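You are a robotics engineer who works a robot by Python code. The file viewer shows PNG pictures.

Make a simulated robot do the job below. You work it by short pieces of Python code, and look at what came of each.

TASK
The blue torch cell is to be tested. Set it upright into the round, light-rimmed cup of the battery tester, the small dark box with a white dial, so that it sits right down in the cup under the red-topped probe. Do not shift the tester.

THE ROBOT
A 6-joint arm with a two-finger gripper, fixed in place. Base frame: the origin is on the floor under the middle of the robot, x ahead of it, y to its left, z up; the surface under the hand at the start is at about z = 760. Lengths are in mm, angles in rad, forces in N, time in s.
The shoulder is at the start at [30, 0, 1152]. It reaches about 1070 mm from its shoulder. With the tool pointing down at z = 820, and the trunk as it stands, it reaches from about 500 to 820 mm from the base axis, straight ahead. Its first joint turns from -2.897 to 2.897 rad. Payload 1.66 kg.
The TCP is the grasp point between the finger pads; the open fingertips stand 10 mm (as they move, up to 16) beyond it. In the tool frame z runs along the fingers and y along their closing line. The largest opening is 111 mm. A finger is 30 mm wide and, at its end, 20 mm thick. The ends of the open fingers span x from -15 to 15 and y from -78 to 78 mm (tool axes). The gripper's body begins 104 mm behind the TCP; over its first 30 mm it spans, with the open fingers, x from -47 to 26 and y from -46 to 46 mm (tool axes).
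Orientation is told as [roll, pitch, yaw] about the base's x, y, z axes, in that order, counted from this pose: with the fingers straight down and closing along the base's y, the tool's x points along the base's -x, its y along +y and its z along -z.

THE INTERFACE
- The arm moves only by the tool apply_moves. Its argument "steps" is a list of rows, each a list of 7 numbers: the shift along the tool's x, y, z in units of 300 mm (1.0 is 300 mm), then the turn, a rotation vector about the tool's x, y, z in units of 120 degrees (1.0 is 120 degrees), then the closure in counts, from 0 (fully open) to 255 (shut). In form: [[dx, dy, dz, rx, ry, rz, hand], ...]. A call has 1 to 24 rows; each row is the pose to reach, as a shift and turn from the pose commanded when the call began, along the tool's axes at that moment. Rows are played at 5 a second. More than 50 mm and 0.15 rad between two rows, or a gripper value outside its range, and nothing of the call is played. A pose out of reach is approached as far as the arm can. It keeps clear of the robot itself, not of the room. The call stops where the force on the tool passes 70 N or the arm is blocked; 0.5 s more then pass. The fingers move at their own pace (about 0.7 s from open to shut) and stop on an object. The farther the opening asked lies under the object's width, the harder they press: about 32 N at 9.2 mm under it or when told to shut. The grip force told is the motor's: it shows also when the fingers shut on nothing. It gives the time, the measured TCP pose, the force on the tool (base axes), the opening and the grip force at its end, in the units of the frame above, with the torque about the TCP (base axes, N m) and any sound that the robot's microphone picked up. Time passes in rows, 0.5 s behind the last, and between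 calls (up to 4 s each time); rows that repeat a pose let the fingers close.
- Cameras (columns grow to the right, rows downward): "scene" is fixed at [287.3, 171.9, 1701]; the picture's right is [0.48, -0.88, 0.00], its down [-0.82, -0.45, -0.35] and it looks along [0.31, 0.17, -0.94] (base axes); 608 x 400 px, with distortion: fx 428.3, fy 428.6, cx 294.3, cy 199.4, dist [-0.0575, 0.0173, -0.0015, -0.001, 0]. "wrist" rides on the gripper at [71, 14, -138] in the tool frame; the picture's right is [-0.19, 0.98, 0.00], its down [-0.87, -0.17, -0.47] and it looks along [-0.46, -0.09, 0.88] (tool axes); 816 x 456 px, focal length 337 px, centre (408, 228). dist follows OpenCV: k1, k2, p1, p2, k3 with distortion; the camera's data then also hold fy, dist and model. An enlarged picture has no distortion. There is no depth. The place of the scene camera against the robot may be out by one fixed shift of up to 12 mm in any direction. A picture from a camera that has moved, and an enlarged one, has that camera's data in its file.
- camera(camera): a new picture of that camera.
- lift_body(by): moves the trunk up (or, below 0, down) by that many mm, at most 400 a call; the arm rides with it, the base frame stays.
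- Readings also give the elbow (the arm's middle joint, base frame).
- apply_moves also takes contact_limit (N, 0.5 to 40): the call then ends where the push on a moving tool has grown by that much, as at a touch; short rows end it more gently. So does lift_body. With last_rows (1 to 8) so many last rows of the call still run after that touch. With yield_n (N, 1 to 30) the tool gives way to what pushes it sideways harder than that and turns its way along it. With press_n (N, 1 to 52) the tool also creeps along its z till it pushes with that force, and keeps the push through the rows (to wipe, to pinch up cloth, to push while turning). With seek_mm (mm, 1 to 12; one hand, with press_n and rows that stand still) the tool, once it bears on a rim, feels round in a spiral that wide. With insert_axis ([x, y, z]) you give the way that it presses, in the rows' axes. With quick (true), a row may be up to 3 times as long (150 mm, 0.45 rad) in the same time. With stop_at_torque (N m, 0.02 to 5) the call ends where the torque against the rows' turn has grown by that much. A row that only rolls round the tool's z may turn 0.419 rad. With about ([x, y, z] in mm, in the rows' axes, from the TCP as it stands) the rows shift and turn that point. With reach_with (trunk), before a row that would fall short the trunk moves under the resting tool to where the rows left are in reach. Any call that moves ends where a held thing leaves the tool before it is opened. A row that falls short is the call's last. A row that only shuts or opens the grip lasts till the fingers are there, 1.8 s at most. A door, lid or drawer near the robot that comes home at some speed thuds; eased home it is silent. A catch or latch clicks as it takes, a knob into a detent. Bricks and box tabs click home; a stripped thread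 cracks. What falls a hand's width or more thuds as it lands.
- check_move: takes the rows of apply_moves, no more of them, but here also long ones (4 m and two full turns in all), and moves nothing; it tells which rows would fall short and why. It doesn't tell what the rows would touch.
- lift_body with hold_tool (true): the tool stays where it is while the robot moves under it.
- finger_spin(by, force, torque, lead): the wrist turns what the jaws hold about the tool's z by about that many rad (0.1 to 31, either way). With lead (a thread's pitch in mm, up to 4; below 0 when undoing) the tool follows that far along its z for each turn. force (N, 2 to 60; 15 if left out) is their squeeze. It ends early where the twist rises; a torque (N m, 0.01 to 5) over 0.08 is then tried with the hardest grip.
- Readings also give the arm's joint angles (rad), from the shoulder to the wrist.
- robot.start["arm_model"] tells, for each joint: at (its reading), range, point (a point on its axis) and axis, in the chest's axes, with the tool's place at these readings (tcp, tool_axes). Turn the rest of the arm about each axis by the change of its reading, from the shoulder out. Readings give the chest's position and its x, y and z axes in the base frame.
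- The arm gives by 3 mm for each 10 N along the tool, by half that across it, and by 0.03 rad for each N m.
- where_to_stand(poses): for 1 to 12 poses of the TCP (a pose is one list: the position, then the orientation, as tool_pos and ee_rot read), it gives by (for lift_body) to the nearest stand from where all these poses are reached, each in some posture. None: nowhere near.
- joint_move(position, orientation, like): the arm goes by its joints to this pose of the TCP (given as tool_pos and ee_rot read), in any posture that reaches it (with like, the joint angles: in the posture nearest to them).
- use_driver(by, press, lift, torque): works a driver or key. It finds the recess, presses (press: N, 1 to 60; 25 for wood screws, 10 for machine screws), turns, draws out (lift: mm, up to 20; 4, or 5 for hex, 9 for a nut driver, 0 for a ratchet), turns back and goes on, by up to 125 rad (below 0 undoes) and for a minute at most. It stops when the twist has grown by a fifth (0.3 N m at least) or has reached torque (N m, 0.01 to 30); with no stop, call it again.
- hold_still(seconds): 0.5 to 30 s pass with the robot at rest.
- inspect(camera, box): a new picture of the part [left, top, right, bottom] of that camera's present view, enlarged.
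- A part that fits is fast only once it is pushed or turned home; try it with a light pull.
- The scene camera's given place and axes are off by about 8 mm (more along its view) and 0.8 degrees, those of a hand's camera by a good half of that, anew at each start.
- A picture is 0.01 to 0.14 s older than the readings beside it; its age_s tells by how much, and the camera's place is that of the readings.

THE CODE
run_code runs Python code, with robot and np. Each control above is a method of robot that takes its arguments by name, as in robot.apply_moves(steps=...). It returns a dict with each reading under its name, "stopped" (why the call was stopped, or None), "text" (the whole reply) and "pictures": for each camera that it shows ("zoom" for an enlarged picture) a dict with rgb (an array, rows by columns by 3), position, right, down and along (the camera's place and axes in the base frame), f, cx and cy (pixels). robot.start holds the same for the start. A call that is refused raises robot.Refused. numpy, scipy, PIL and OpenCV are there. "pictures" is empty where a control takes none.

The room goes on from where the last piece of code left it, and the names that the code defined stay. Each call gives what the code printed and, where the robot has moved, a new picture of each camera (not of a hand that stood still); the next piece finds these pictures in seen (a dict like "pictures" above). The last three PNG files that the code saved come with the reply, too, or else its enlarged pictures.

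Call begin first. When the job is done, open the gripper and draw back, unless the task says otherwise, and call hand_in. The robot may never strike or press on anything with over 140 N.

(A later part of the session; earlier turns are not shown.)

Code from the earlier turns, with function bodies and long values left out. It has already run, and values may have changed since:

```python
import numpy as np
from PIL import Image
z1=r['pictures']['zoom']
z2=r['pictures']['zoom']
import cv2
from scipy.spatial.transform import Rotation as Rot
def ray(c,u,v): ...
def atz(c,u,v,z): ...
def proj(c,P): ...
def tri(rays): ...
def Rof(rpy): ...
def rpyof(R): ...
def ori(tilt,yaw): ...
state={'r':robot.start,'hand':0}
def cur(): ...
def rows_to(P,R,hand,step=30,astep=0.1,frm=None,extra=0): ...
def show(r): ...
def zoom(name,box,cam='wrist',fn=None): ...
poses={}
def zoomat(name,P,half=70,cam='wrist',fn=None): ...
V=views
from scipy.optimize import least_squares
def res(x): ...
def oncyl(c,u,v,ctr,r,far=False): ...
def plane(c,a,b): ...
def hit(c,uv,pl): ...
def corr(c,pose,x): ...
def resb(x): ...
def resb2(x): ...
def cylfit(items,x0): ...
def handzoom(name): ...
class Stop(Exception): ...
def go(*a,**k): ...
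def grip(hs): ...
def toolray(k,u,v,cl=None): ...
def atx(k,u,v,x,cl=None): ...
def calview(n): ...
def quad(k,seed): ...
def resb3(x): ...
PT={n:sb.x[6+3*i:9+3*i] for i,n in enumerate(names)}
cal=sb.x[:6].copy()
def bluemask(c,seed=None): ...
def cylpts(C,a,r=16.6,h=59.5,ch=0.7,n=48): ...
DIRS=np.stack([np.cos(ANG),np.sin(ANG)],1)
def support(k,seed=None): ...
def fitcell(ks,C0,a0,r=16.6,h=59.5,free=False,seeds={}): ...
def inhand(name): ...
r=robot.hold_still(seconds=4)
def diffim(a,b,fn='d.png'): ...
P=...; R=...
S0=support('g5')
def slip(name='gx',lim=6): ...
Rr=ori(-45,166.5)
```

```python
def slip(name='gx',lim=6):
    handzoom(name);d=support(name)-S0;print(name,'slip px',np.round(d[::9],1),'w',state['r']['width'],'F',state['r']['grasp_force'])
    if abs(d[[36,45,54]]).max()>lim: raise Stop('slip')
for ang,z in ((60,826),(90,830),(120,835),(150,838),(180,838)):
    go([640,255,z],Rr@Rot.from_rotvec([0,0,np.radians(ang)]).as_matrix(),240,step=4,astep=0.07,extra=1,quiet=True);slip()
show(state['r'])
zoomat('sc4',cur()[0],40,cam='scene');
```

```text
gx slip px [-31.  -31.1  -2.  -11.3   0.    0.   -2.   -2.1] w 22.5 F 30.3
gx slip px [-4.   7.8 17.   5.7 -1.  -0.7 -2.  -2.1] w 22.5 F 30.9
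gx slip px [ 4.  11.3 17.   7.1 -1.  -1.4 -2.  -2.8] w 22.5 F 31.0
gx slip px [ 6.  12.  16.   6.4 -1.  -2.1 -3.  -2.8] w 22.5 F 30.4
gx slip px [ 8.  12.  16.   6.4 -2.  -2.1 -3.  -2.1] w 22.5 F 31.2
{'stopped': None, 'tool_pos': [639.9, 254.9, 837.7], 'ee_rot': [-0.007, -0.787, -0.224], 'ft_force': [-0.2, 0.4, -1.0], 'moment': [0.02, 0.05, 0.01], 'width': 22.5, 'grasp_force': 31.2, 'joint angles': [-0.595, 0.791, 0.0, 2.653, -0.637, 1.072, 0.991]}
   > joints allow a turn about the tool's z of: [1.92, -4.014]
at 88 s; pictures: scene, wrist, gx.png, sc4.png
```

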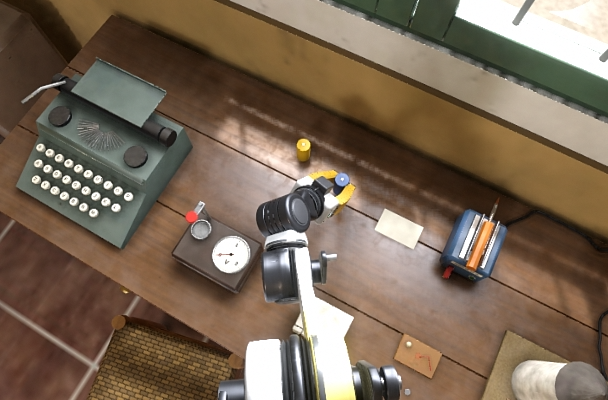

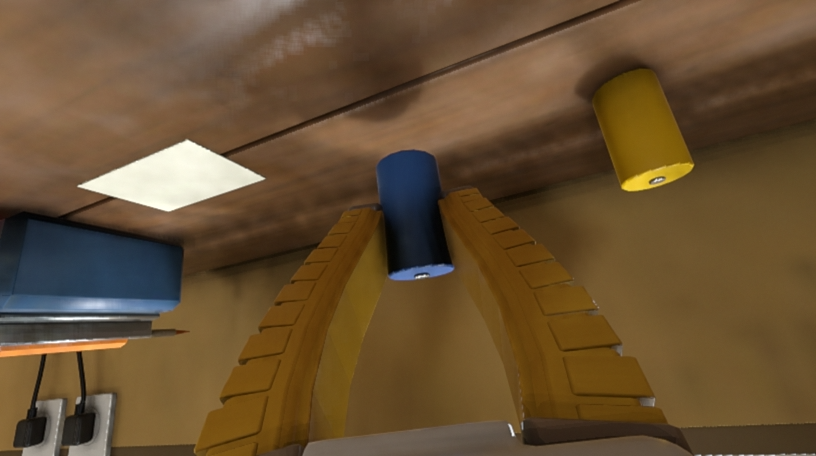

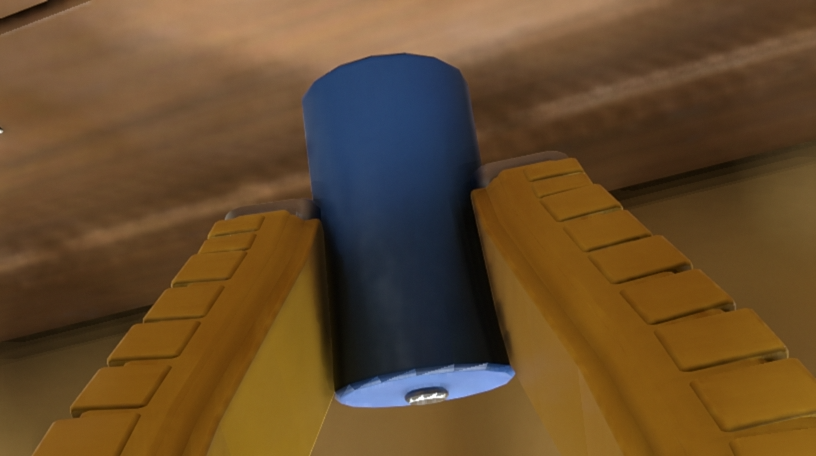

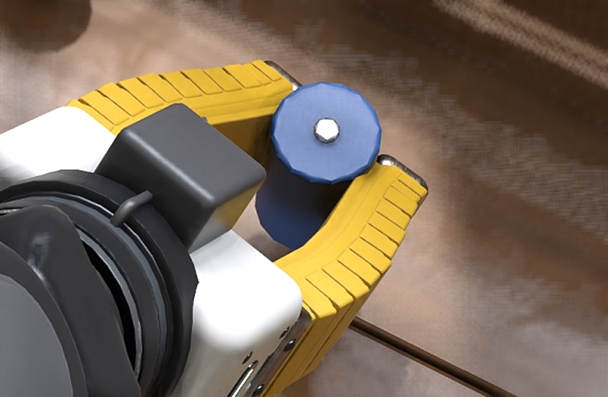

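```python
# mean camera pose in the tool frame (each reading is noisy by about 1 mm)
ks=[k for k in poses if k in V and V[k]['position'][2]<1500]
CP=np.mean([poses[k][1].T@(V[k]['position']-poses[k][0]) for k in ks],0)
CR=Rot.from_matrix([poses[k][1].T@np.stack([V[k]['right'],V[k]['down'],V[k]['along']],1) for k in ks]).mean().as_matrix()
print(CP,CR.T)
def toolcam(k):
    c=dict(V[k]);c['position']=CP.copy();c['right'],c['down'],c['along']=CR.T
    return corr(c,(np.zeros(3),np.eye(3)),cal)
def fit_tool(k,r,h,axis=None,S=None):
    c=toolcam(k);S=support(k) if S is None else S
    a0=np.array([-.707,0,-.707])
    def un(x):
        a=a0+np.array([0,1,0])*x[3]+np.array([-.707,0,.707])*(x[4] if axis is None else axis);return x[:3],a/np.linalg.norm(a)
    def f(x): return np.r_[((proj(c,cylpts(*un(x),r=r,h=h))@DIRS.T).max(0)-S)/6,x[4]*1e-3]
    s=least_squares(f,[3,0,12,0,0],loss='soft_l1',f_scale=0.3);C,a=un(s.x)
    return 'fwd %.1f lat %.1f down %.1f'%(C@[-.707,0,.707],C[1],C@[.707,0,.707]),a,round(np.sqrt(np.mean(s.fun**2)),2)
for r_,h_ in ((16,59),(16.2,59),(16.5,60)):
    print(r_,h_,fit_tool('gx',r_,h_),fit_tool('gx',r_,h_,0))
    print('   on table',fit_tool('g0',r_,h_),fit_tool('g0',r_,h_,0))
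Rp=ori(45,8)
P,R=cur();way=[([600,265,890],ori(45,0)),([450,330,890],ori(45,4)),([355,420,890],Rp),([355,469,885],Rp),([400,475,870],Rp),([400,475,853],Rp)]
rows=[]
for q,Rq in way:
    rows.append(rows_to(q,Rq,240,step=1e4,astep=10)[0])
print(robot.check_move(steps=rows)['text'])
```

```text
[  71.084   13.711 -139.465] [[-0.19   0.982  0.001]
 [-0.866 -0.168 -0.472]
 [-0.463 -0.09   0.882]]
16 59 ('fwd 5.7 lat -0.4 down 9.7', array([-0.715, -0.004, -0.699]), np.float64(0.05)) ('fwd 5.5 lat -0.4 down 9.7', array([-0.707, -0.003, -0.707]), np.float64(0.06))
   on table ('fwd 6.3 lat -0.2 down 10.1', array([-0.764, -0.018, -0.646]), np.float64(0.23)) ('fwd 5.6 lat -0.1 down 10.1', array([-0.707, -0.012, -0.707]), np.float64(0.34))
16.2 59 ('fwd 6.3 lat -0.5 down 10.0', array([-0.708, -0.003, -0.706]), np.float64(0.09)) ('fwd 6.3 lat -0.5 down 10.0', array([-0.707, -0.003, -0.707]), np.float64(0.09))
   on table ('fwd 7.0 lat -0.3 down 10.4', array([-0.758, -0.016, -0.652]), np.float64(0.21)) ('fwd 6.4 lat -0.2 down 10.4', array([-0.707, -0.012, -0.707]), np.float64(0.3))
16.5 60 ('fwd 9.2 lat -0.7 down 11.0', array([-0.707, -0.003, -0.707]), np.float64(0.09)) ('fwd 9.2 lat -0.7 down 11.0', array([-0.707, -0.003, -0.707]), np.float64(0.09))
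   on table ('fwd 9.9 lat -0.5 down 11.4', array([-0.758, -0.016, -0.652]), np.float64(0.2)) ('fwd 9.2 lat -0.4 down 11.4', array([-0.707, -0.012, -0.707]), np.float64(0.3))
every row is in reach
at 88 s; pictures: scene, wrist
```

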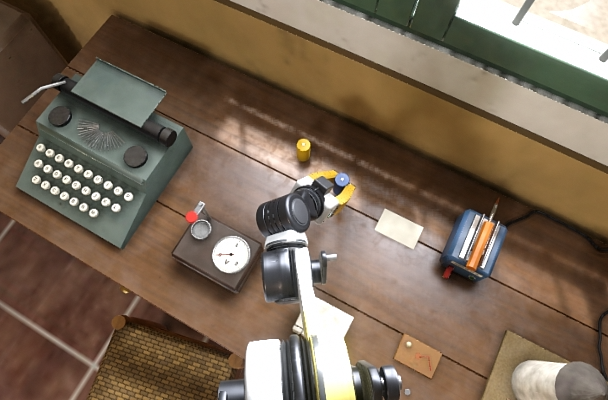

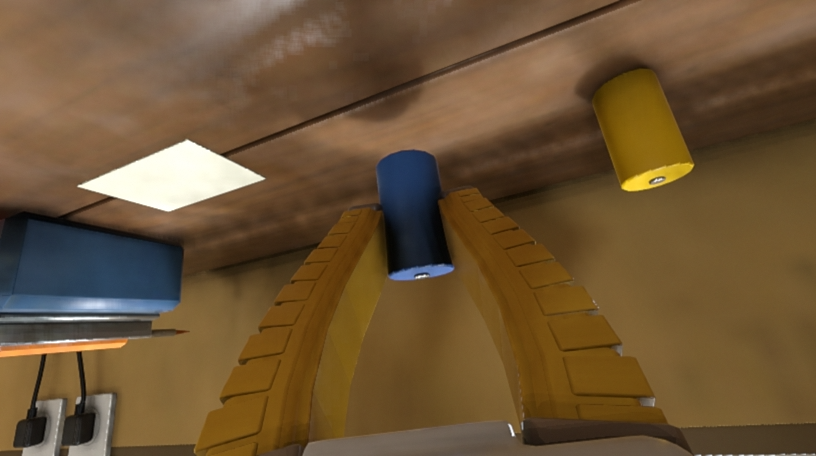

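```python
S0=support('gx')
for q,Rq in way[:4]:
    go(q,Rq,240,step=8,astep=0.04,extra=1,quiet=True);slip()
show(state['r'])
r=robot.hold_still(seconds=1);state['r']=r;show(r)
zoomat('k1',[407,476,860],170)
zoomat('sc5',[390,470,860],45,cam='scene');
```

```text
gx slip px [-1.   0.   0.   0.   1.   0.   1.  -0.7] w 22.5 F 30.8
gx slip px [-1.  0.  0.  0.  0.  0.  1.  0.] w 22.5 F 31.2
gx slip px [-2.  -0.7  0.   0.  -1.   0.   2.   1.4] w 22.5 F 30.6
gx slip px [-2.  -0.7  0.   0.  -1.   1.4  2.   0. ] w 22.5 F 30.6
{'stopped': None, 'tool_pos': [354.8, 469.0, 884.7], 'ee_rot': [-0.007, -0.783, 0.148], 'ft_force': [0.0, 0.7, -1.5], 'moment': [-0.01, -0.02, -0.02], 'width': 22.5, 'grasp_force': 30.6, 'joint angles': [-1.246, 0.588, 0.0, 2.651, -0.73, 1.253, 1.225]}
   > joints allow a turn about the tool's z of: [1.745, -4.189]
{'stopped': None, 'tool_pos': [354.9, 468.6, 884.7], 'ee_rot': [-0.007, -0.783, 0.148], 'ft_force': [0.2, 0.7, -2.0], 'moment': [0.0, 0.01, 0.02], 'width': 22.5, 'grasp_force': 30.5, 'joint angles': [-1.244, 0.588, 0.0, 2.653, -0.73, 1.251, 1.223]}
   > mean force: [-0.12, 0.41, -1.22]
at 101 s; pictures: scene, wrist, gx.png, k1.png, sc5.png
```

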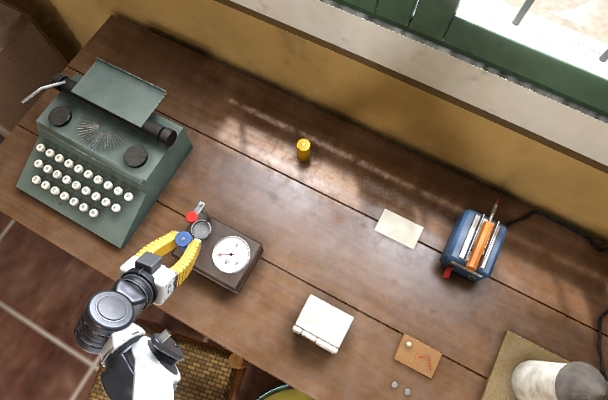

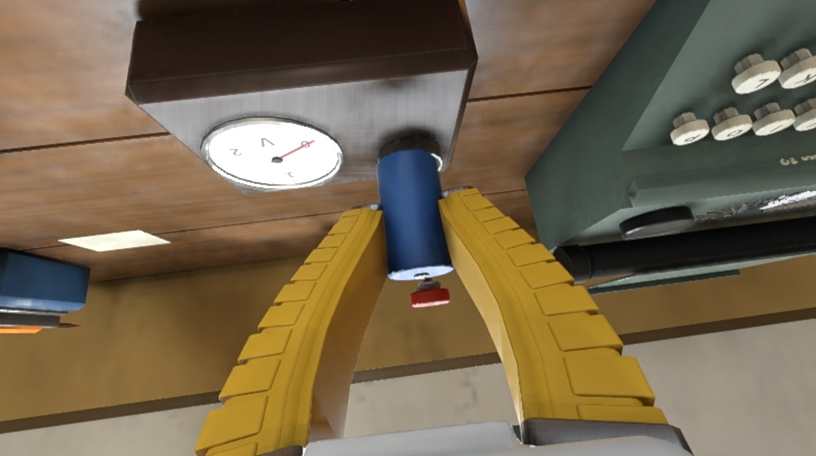

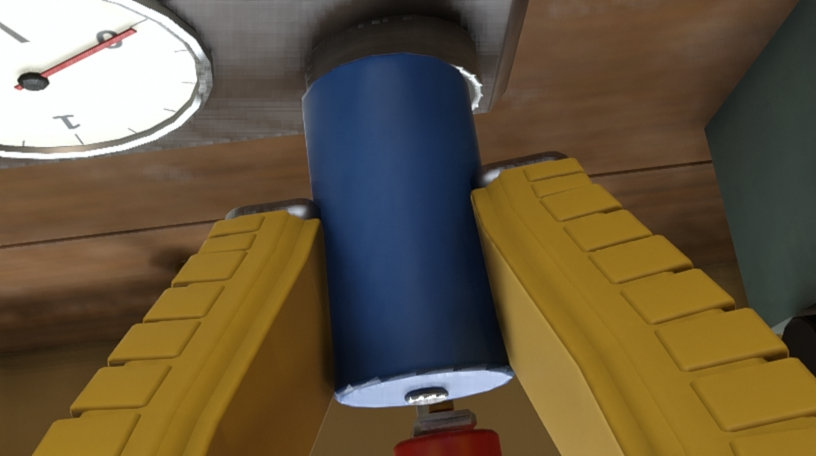

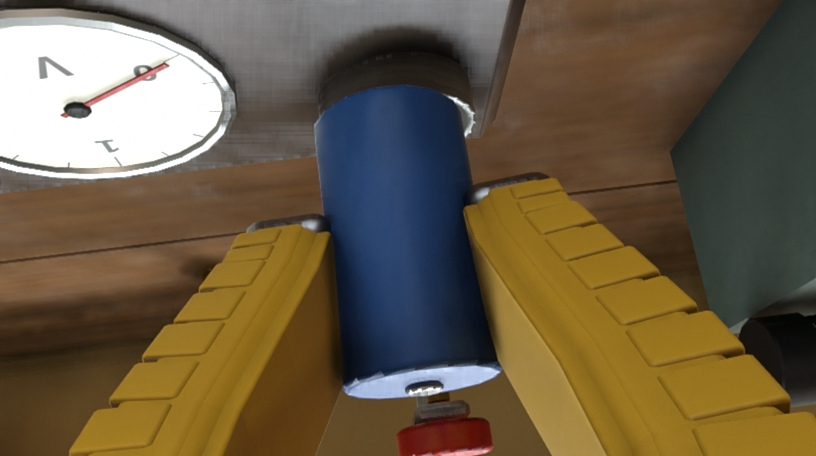

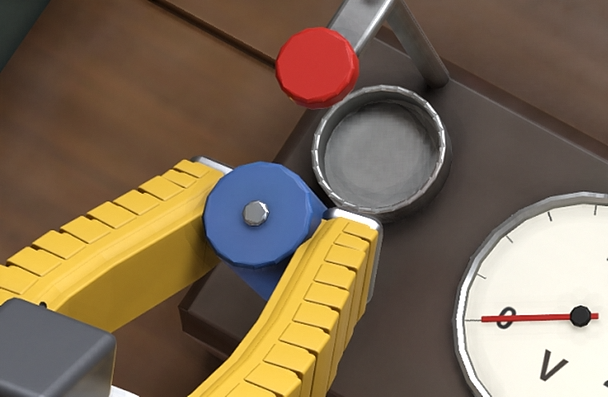

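```python
c=V['sc5'];a=atz(c,379,150,823.5);b=atz(c,315,66,914.8);p=atz(c,256,213,905.7);print(a,b,p,'offset to go',b[:2]-p[:2])
P,R=poses['sc5'];CT=6*np.array([-.707,0,.707])+10*np.array([.707,0,.707])+[0,-0.5,0]
print('by wrist',PT['cup'][:2]-(P+R@CT)[:2])
c=corr(V['k1'],poses['k1'],cal);print('dial pred',proj(c,PT['dial']),'seen 78,110')
go([367,470.5,870],Rp,240,step=3,extra=3,contact_limit=3)
zoomat('k2',[407,476,862],170)
zoomat('sc6',[395,472,865],40,cam='scene');
```

```text
[419.017 472.658 823.5  ] [417.57  471.532 914.8  ] [373.784 465.056 905.7  ] offset to go [43.787  6.476]
by wrist [46.142  7.478]
dial pred [ 85.413 108.197] seen 78,110
{'stopped': None, 'tool_pos': [366.3, 471.4, 869.7], 'ee_rot': [-0.005, -0.792, 0.144], 'ft_force': [0.2, -0.8, -1.1], 'moment': [0.03, 0.03, -0.04], 'width': 22.5, 'grasp_force': 30.7, 'joint angles': [-1.225, 0.639, 0.0, 2.688, -0.731, 1.234, 1.213]}
   > mean force: [0.2, -0.06, -1.4]
   > joints allow a turn about the tool's z of: [1.745, -4.189]
at 103 s; pictures: scene, wrist, k2.png, sc6.png
```

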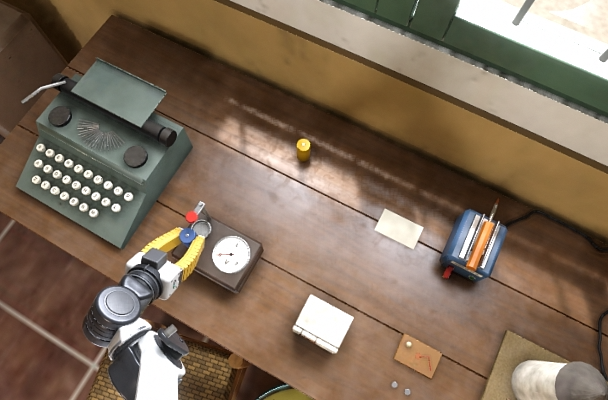

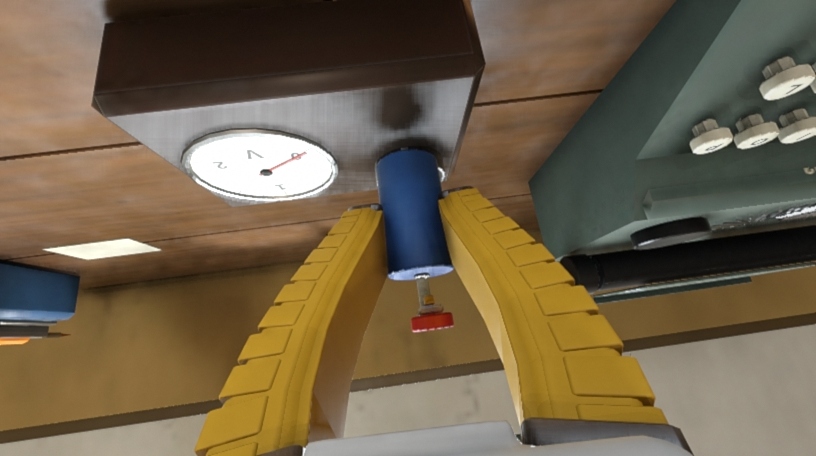

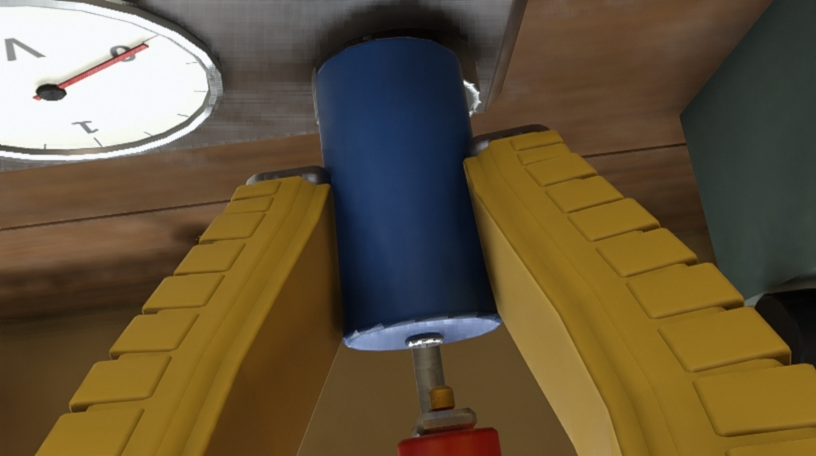

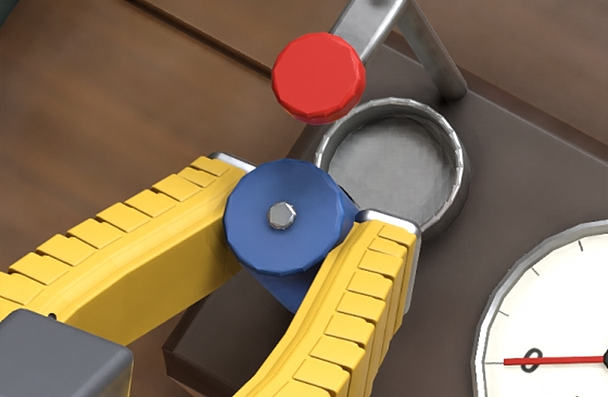

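```python
c=V['sc6'];a=atz(c,388,170,823.5);b=atz(c,317,76,914.8);p=atz(c,282,215,890.7);print(a,b,p,'offset to go',(0.74*b+0.26*a)[:2]-p[:2])
P,R=poses['sc6'];print('by wrist',PT['cup'][:2]-(P+R@CT)[:2])
c=corr(V['k2'],poses['k2'],cal);o,d=ray(c,441,386);print('pin',o+d*(407-o[0])/d[0],'dial',proj(c,PT['dial']))
o,d=toolcam('k2')['position'],ray(toolcam('k2'),425,346)[1];t=(6-o@[-.707,0,.707])/(d@[-.707,0,.707]);print('pip top',P+R@(o+t*d))
go([385,473.3,870],Rp,240,step=2,extra=2,contact_limit=2.5)
slip()
zoomat('k3',[407,476,862],170)
zoomat('sc7',[400,474,865],40,cam='scene');
```

```text
[419.131 472.789 823.5  ] [417.668 471.308 914.8  ] [385.435 467.215 890.7  ] offset to go [32.614  4.478]
by wrist [34.654  4.667]
pin [407.    475.061 897.42 ] dial [57.166 91.967]
pip top [372.184 471.615 891.564]
{'stopped': None, 'tool_pos': [386.0, 473.5, 869.5], 'ee_rot': [0.006, -0.787, 0.137], 'ft_force': [-0.3, -0.5, -1.1], 'moment': [-0.01, 0.02, -0.01], 'width': 22.5, 'grasp_force': 30.9, 'joint angles': [-1.187, 0.646, 0.0, 2.669, -0.714, 1.204, 1.187]}
   > mean force: [-0.25, 0.21, -1.5]
   > joints allow a turn about the tool's z of: [1.745, -4.189]
gx slip px [-2.  -1.4  0.   0.   1.   1.4  1.   0.7] w 22.5 F 30.9
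at 106 s; pictures: scene, wrist, gx.png, k3.png, sc7.png
```

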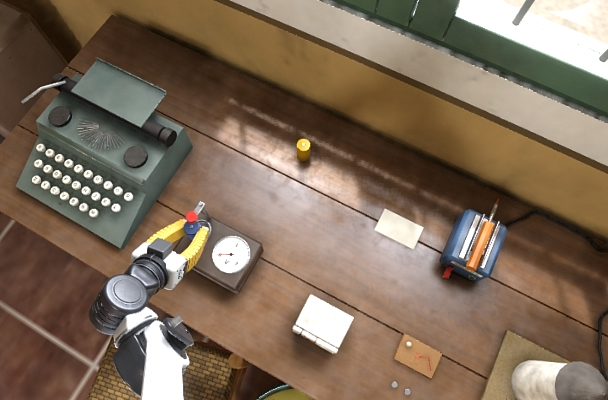

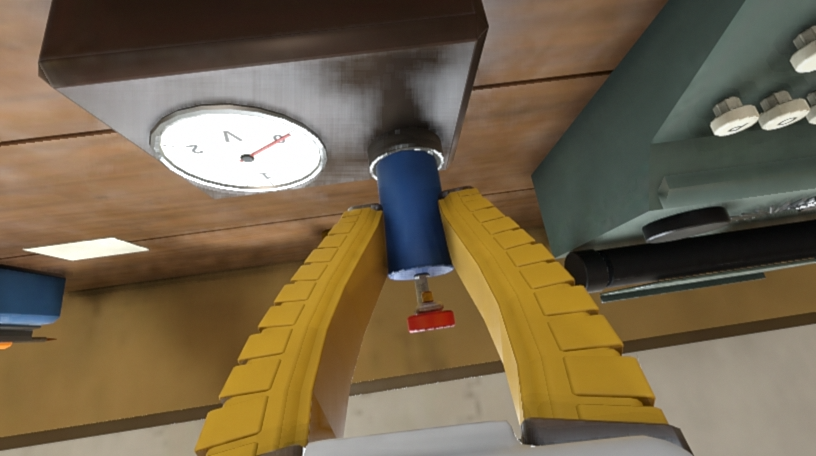

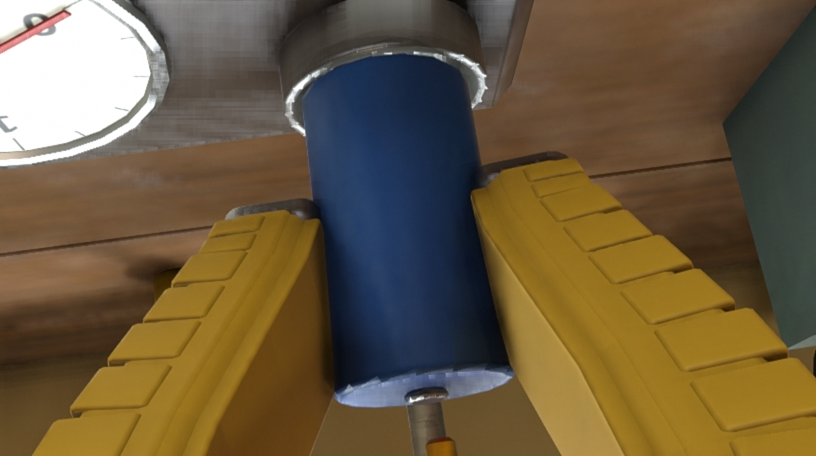

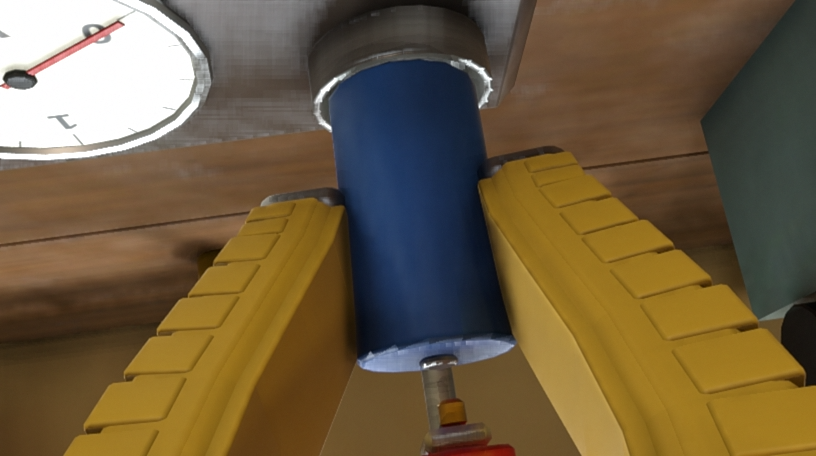

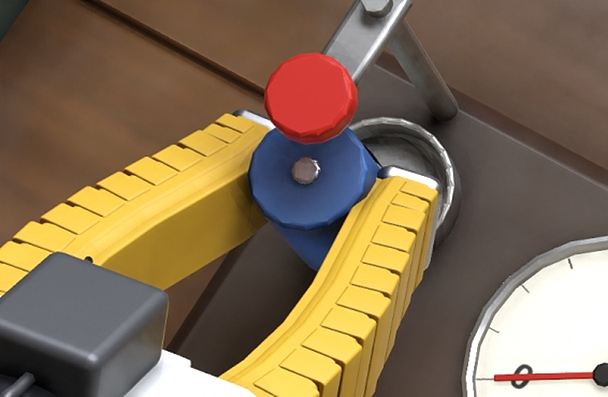

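```python
c=V['sc7'];b=atz(c,309,95,914.8);p=atz(c,305,170,891.0);print(b,p,'offset to go',b[:2]+[0.4,0.35]-p[:2])
go([399.8,475.5,869],Rp,240,step=2,extra=2,contact_limit=2.5)
zoomat('k4',[407,476,858],170)
zoomat('k4b',[407,476,826],75)
zoomat('sc8',[400,474,865],40,cam='scene');
```

```text
[417.902 471.497 914.8  ] [403.852 469.81  891.   ] offset to go [14.45   2.037]
{'stopped': None, 'tool_pos': [400.4, 474.1, 869.4], 'ee_rot': [0.005, -0.782, 0.134], 'ft_force': [0.3, 0.7, -1.0], 'moment': [-0.01, 0.02, 0.01], 'width': 22.5, 'grasp_force': 30.9, 'joint angles': [-1.159, 0.658, 0.0, 2.653, -0.702, 1.194, 1.166]}
   > mean force: [0.12, 0.11, -1.34]
   > joints allow a turn about the tool's z of: [1.745, -4.189]
at 108 s; pictures: scene, wrist, k4.png, k4b.png, sc8.png
```

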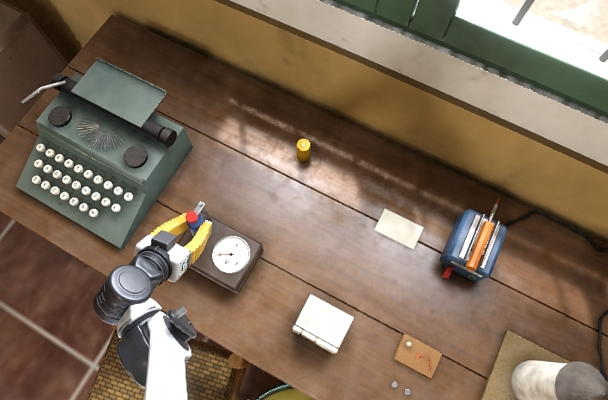

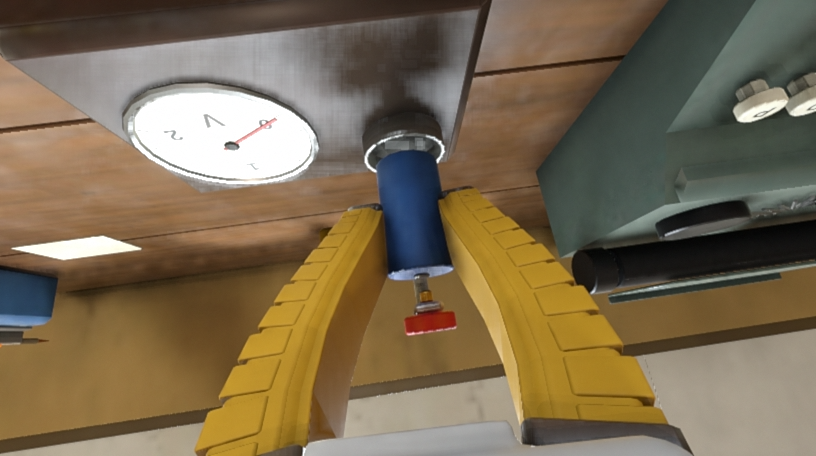

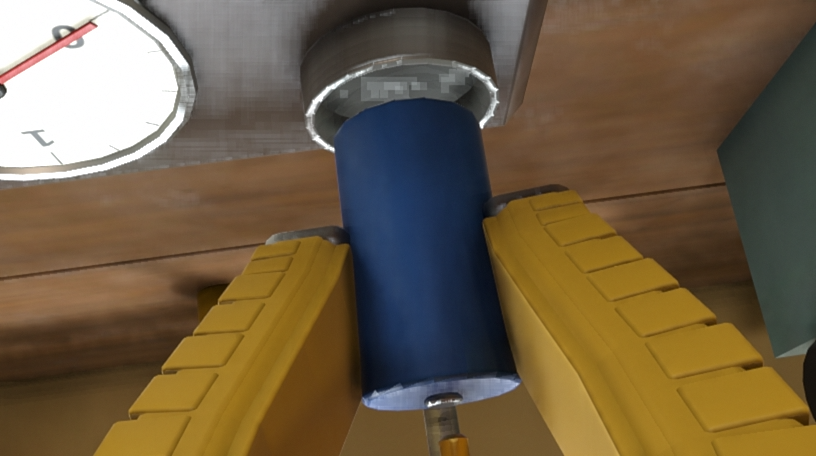

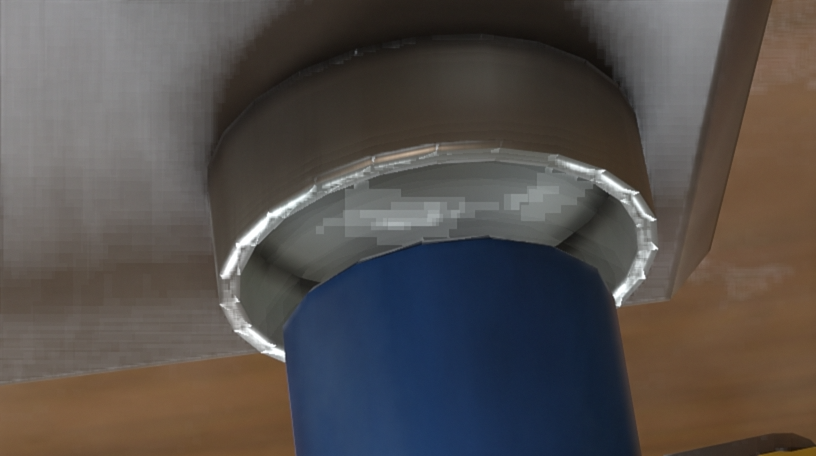

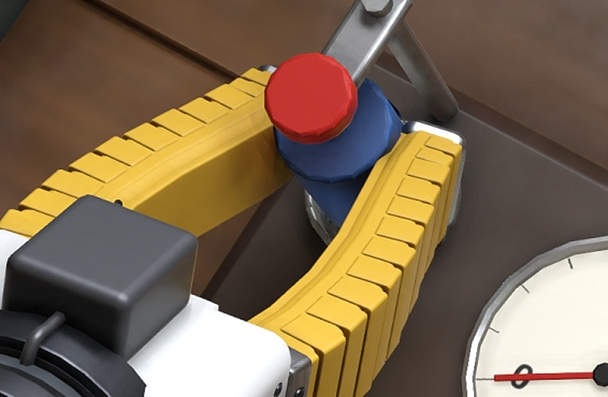

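```python
P,R=cur()
r=go([P[0],P[1]-0.3,848],R,240,step=1.0,contact_limit=3,allow=True)
r=robot.hold_still(seconds=1);state['r']=r;show(r)
slip(lim=100)
zoomat('k5b',[407,476,826],75)
zoomat('sc9',[400,474,865],40,cam='scene');
```

```text
{'stopped': "stopped in row 16: the force on the tool changed by as much as was asked; the commanded pose now lies on the row's line, as far along as the tool got", 'tool_pos': [399.6, 475.5, 856.6], 'ee_rot': [0.004, -0.782, 0.134], 'ft_force': [0.5, -1.2, -0.1], 'moment': [-0.03, -0.02, 0.0], 'width': 22.5, 'grasp_force': 30.8, 'joint angles': [-1.161, 0.691, 0.0, 2.684, -0.703, 1.196, 1.166]}
   > joints allow a turn about the tool's z of: [1.745, -4.189]
   > stopped in row 16: the force on the tool changed by as much as was asked; the commanded pose now lies on the row's line, as far along as the tool got
{'stopped': None, 'tool_pos': [399.6, 475.5, 856.6], 'ee_rot': [0.004, -0.782, 0.134], 'ft_force': [-0.2, -0.1, 0.7], 'moment': [-0.02, -0.01, 0.02], 'width': 22.5, 'grasp_force': 31.0, 'joint angles': [-1.161, 0.691, 0.0, 2.684, -0.703, 1.196, 1.166]}
   > mean force: [-0.04, -0.06, 0.48]
gx slip px [ -2.   -0.7   0.    0.   -1.  -15.6 -25.  -15.6] w 22.5 F 31.0
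at 113 s; pictures: scene, wrist, gx.png, k5b.png, sc9.png
```

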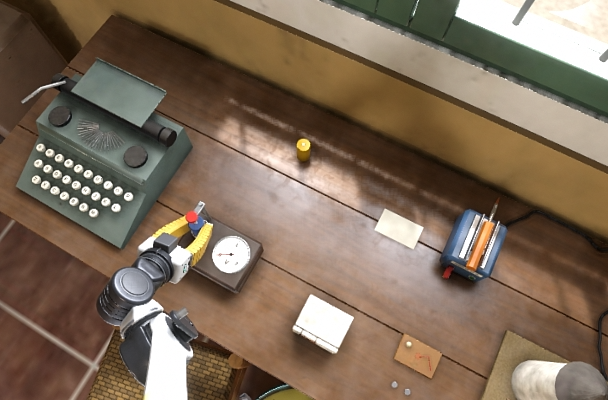

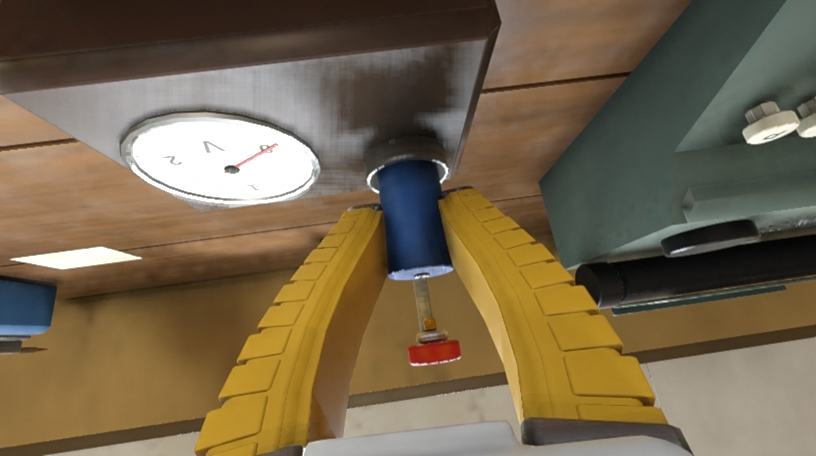

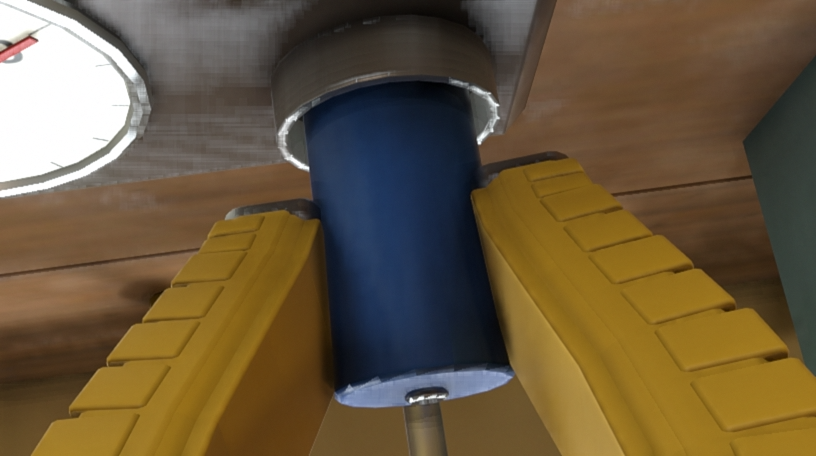

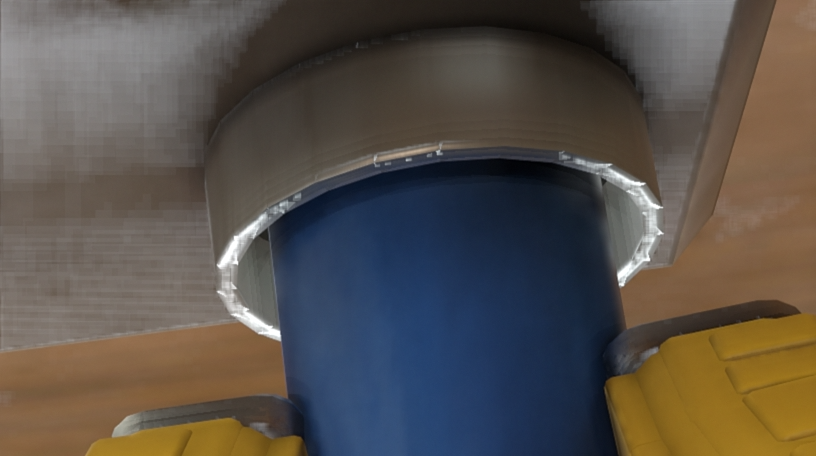

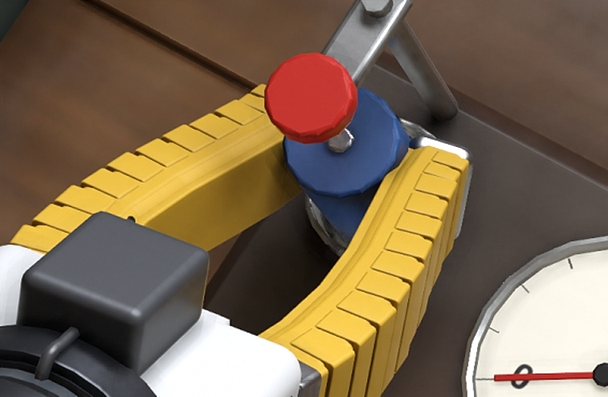

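```python
grip([228,216,205,195,185,175,160,145,130,130,130])
handzoom('rel')
zoomat('sc10',[400,474,865],40,cam='scene');
```

```text
{'stopped': None, 'tool_pos': [400.0, 475.9, 856.7], 'ee_rot': [0.004, -0.782, 0.134], 'ft_force': [0.2, -0.5, -0.4], 'moment': [-0.01, 0.0, 0.0], 'width': 54.6, 'grasp_force': 1.3, 'joint angles': [-1.161, 0.691, 0.0, 2.683, -0.703, 1.196, 1.166]}
   > mean force: [-0.23, -0.08, 0.56]
   > joints allow a turn about the tool's z of: [1.745, -4.189]
at 116 s; pictures: scene, wrist, rel.png, sc10.png
```

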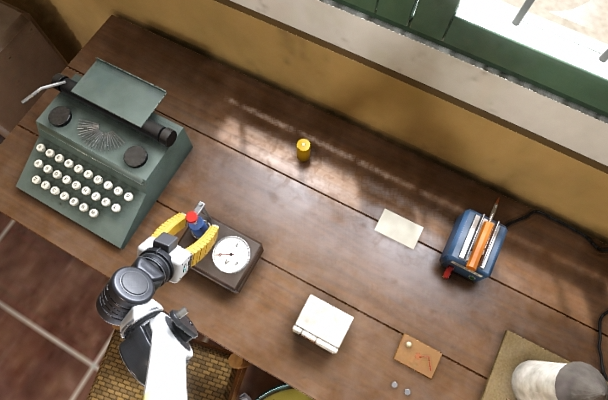

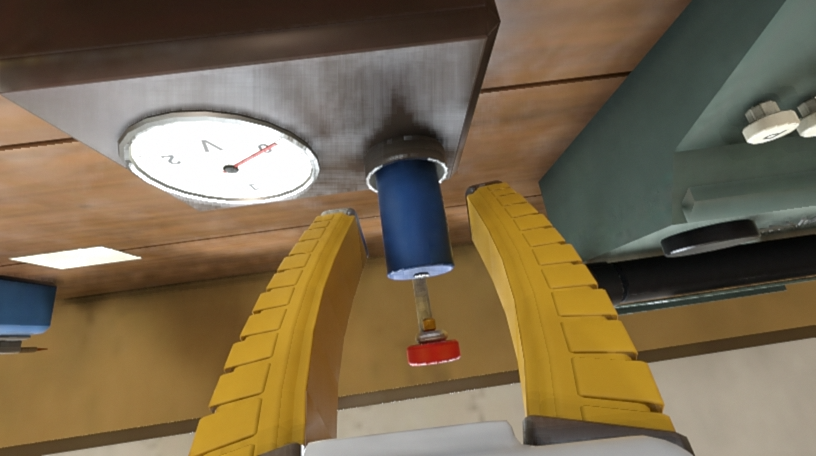

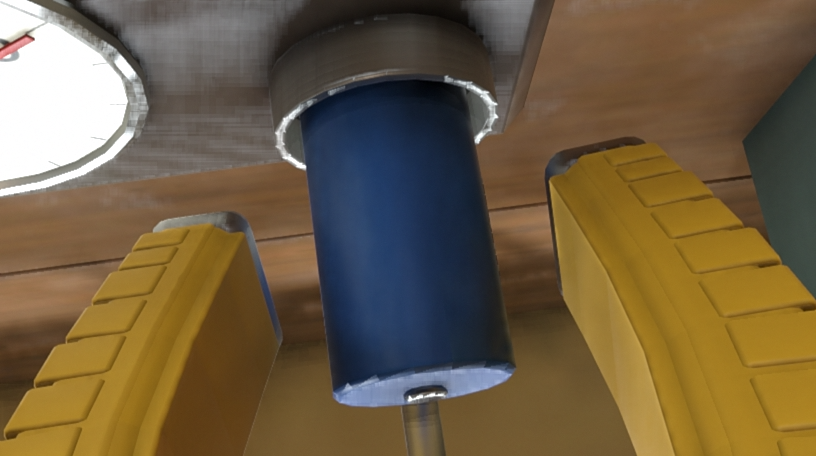

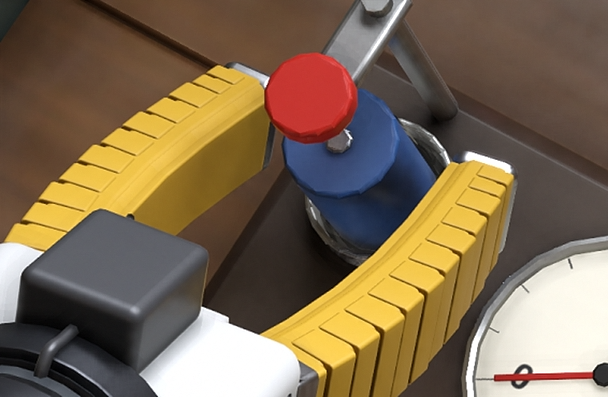

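```python
P,R=cur()
go([355,469.5,885],R,130,step=5,extra=1,contact_limit=3)
go([350,465,950],R,130,step=12,extra=1)
grip([0,0])
zoomat('fin1',[407,476,855],140)
go([400,250,1030],ori(25,5),0,step=20,astep=0.06,extra=2)
r=robot.hold_still(seconds=2);state['r']=r
zf=robot.inspect(camera='scene',box=[160,190,280,300])['pictures']['zoom']
Image.fromarray(np.hstack([z1['rgb'],zf['rgb']])).save('fin2.png')
g=lambda z:cv2.cvtColor(z['rgb'],cv2.COLOR_RGB2GRAY).astype(np.float32)
print('tester shift px (0.6 mm each)',cv2.phaseCorrelate(g(z1)[150:390,270:480],g(zf)[150:390,270:480]))
```

```text
{'stopped': None, 'tool_pos': [356.6, 467.8, 884.8], 'ee_rot': [0.004, -0.782, 0.134], 'ft_force': [-0.9, 0.4, -0.7], 'moment': [0.0, -0.01, 0.0], 'width': 54.6, 'grasp_force': 2.1, 'joint angles': [-1.243, 0.586, 0.0, 2.655, -0.726, 1.248, 1.232]}
   > joints allow a turn about the tool's z of: [1.745, -4.189]
{'stopped': None, 'tool_pos': [351.6, 466.7, 921.0], 'ee_rot': [0.004, -0.78, 0.134], 'ft_force': [-0.5, 0.0, -0.1], 'moment': [0.02, 0.01, 0.01], 'width': 54.6, 'grasp_force': 1.0, 'joint angles': [-1.25, 0.487, 0.0, 2.552, -0.726, 1.255, 1.237]}
   > out of reach, approached as far as the arm can: row 4 (row 4: the arm would meet the robot's body; short by 7.0 mm and 0.0 rad)
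   > joints allow a turn about the tool's z of: [1.745, -4.189]
{'stopped': None, 'tool_pos': [351.7, 466.9, 920.8], 'ee_rot': [0.004, -0.782, 0.134], 'ft_force': [-0.2, 0.1, -0.2], 'moment': [0.0, 0.0, -0.05], 'width': 110.9, 'grasp_force': 0.1, 'joint angles': [-1.25, 0.487, 0.0, 2.553, -0.728, 1.255, 1.237]}
   > mean force: [0.02, 0.14, -0.14]
   > joints allow a turn about the tool's z of: [1.745, -4.189]
{'stopped': None, 'tool_pos': [351.7, 466.9, 920.8], 'ee_rot': [0.004, -0.782, 0.134], 'ft_force': [-0.7, 0.7, -0.6], 'moment': [-0.03, 0.01, 0.0], 'width': 110.9, 'grasp_force': 0.1, 'joint angles': [-1.25, 0.487, 0.0, 2.553, -0.728, 1.255, 1.237]}
   > out of reach, approached as far as the arm can: row 1 (row 1: the arm would meet the robot's body; short by 19.0 mm and 0.035 rad)
   > joints allow a turn about the tool's z of: [1.745, -4.189]
tester shift px (0.6 mm each) ((-0.012360420185729026, -0.048149065398902735), 0.8611160886140518)
at 124 s; pictures: scene, wrist, fin1.png, fin2.png
```

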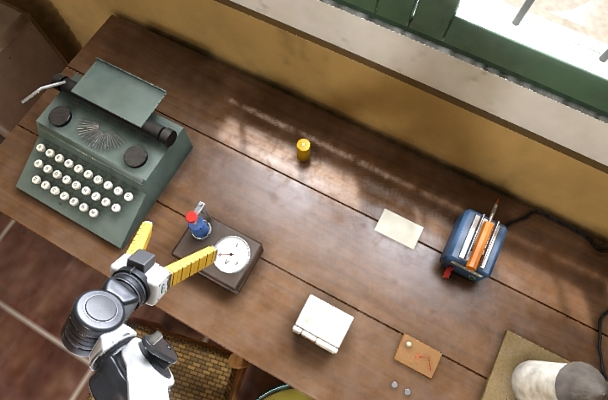

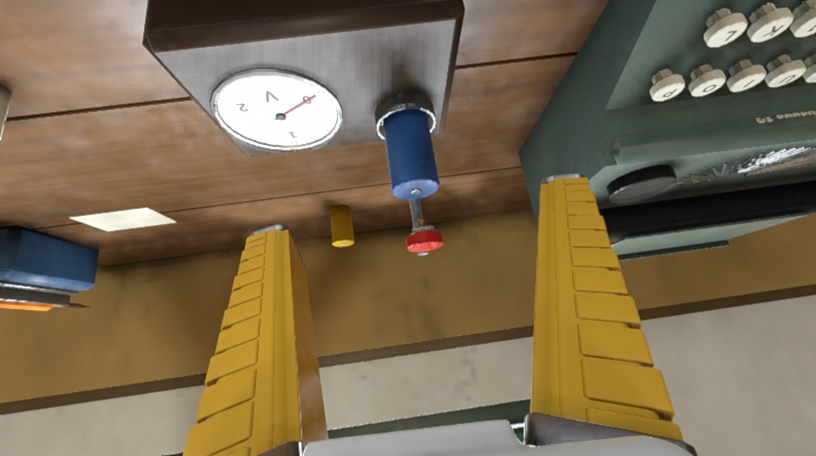

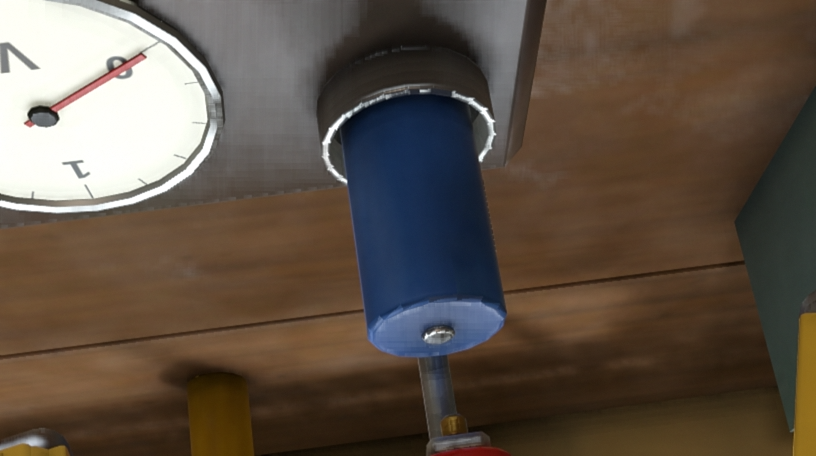

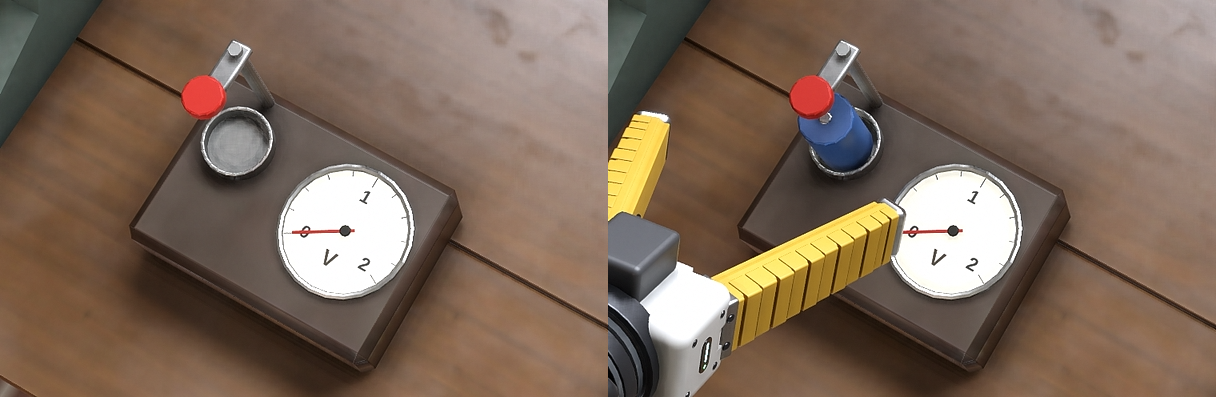

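```python
r=robot.lift_body(by=140);state['r']=r;show(r)
r=robot.hold_still(seconds=2);state['r']=r
zoomat('fin3',[407,476,860],90)
C,a,_,_,e=fitcell(['fin3'],[407,476,846],[0,0,1],r=16.1,h=59);print(C,a,e)
zf=robot.inspect(camera='scene',box=[280,105,380,175])['pictures']['zoom']
print('yellow shift px',cv2.phaseCorrelate(g(z2)[170:340,90:220],g(zf)[170:340,90:220]))
```

```text
{'stopped': None, 'tool_pos': [352.3, 466.2, 1060.5], 'ee_rot': [0.004, -0.782, 0.134], 'ft_force': [0.5, 0.4, 0.2], 'moment': [0.01, 0.0, 0.01], 'width': 110.9, 'grasp_force': 0.0, 'joint angles': [-1.25, 0.487, 0.0, 2.555, -0.728, 1.253, 1.237]}
[394.992 475.008 879.412] [-0.689 -0.114  0.716] 2.00378596904318
yellow shift px ((0.47937216717647857, -0.003037094131443041), 0.9963040570074638)
at 128 s; pictures: scene, wrist, fin3.png
```

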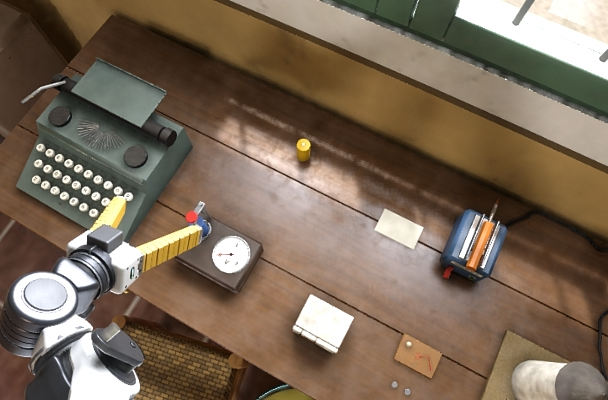

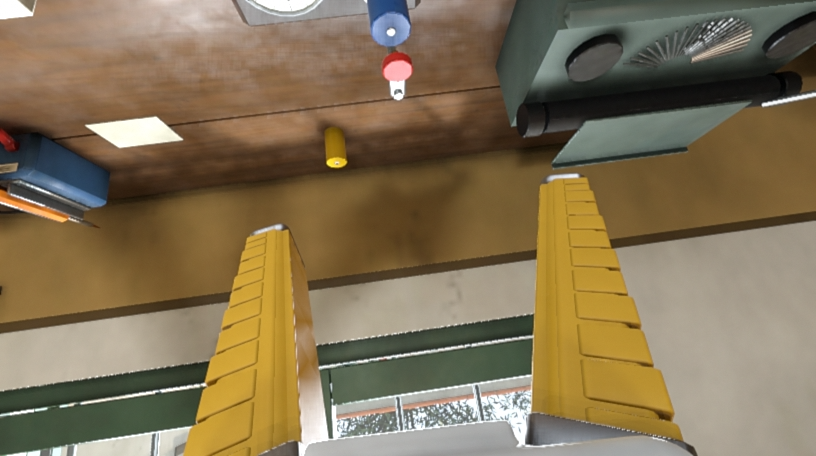

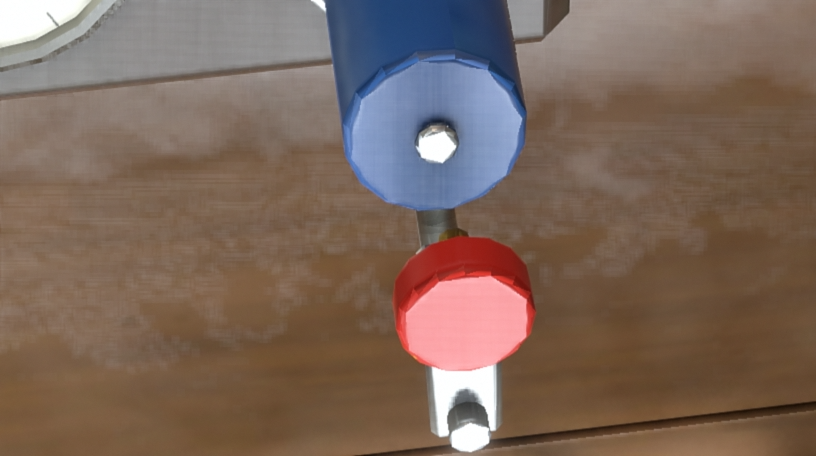

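```python
cc=lambda k:corr(V[k],poses[k],cal)
print('pip',tri([ray(cc('fin3'),437,143),ray(cc('fin1'),438,336),ray(cc('rel'),425,396)]))
print('red',tri([ray(cc('fin3'),465,321),ray(cc('p2'),437,298),ray(cc('p3b'),416,349)]))
print('cup rim centre',PT['cup'])
print('floor',oncyl(cc('t3'),400,329,PT['cup'][:2],19.5,True))
```

```text
pip (array([405.339, 475.403, 877.42 ]), [0.21133970564789617, 0.6636765507844514, 0.5565440633708659])
red (array([405.869, 475.489, 915.741]), [0.16134363554892944, 1.0934498748351393, 0.9802430020037006])
cup rim centre [407.034 476.386 823.543]
floor [426.341 473.65  815.793]
at 128 s; pictures: none, as the robot has not moved
```

Request:
hand_in()

```text
Handed in.
```

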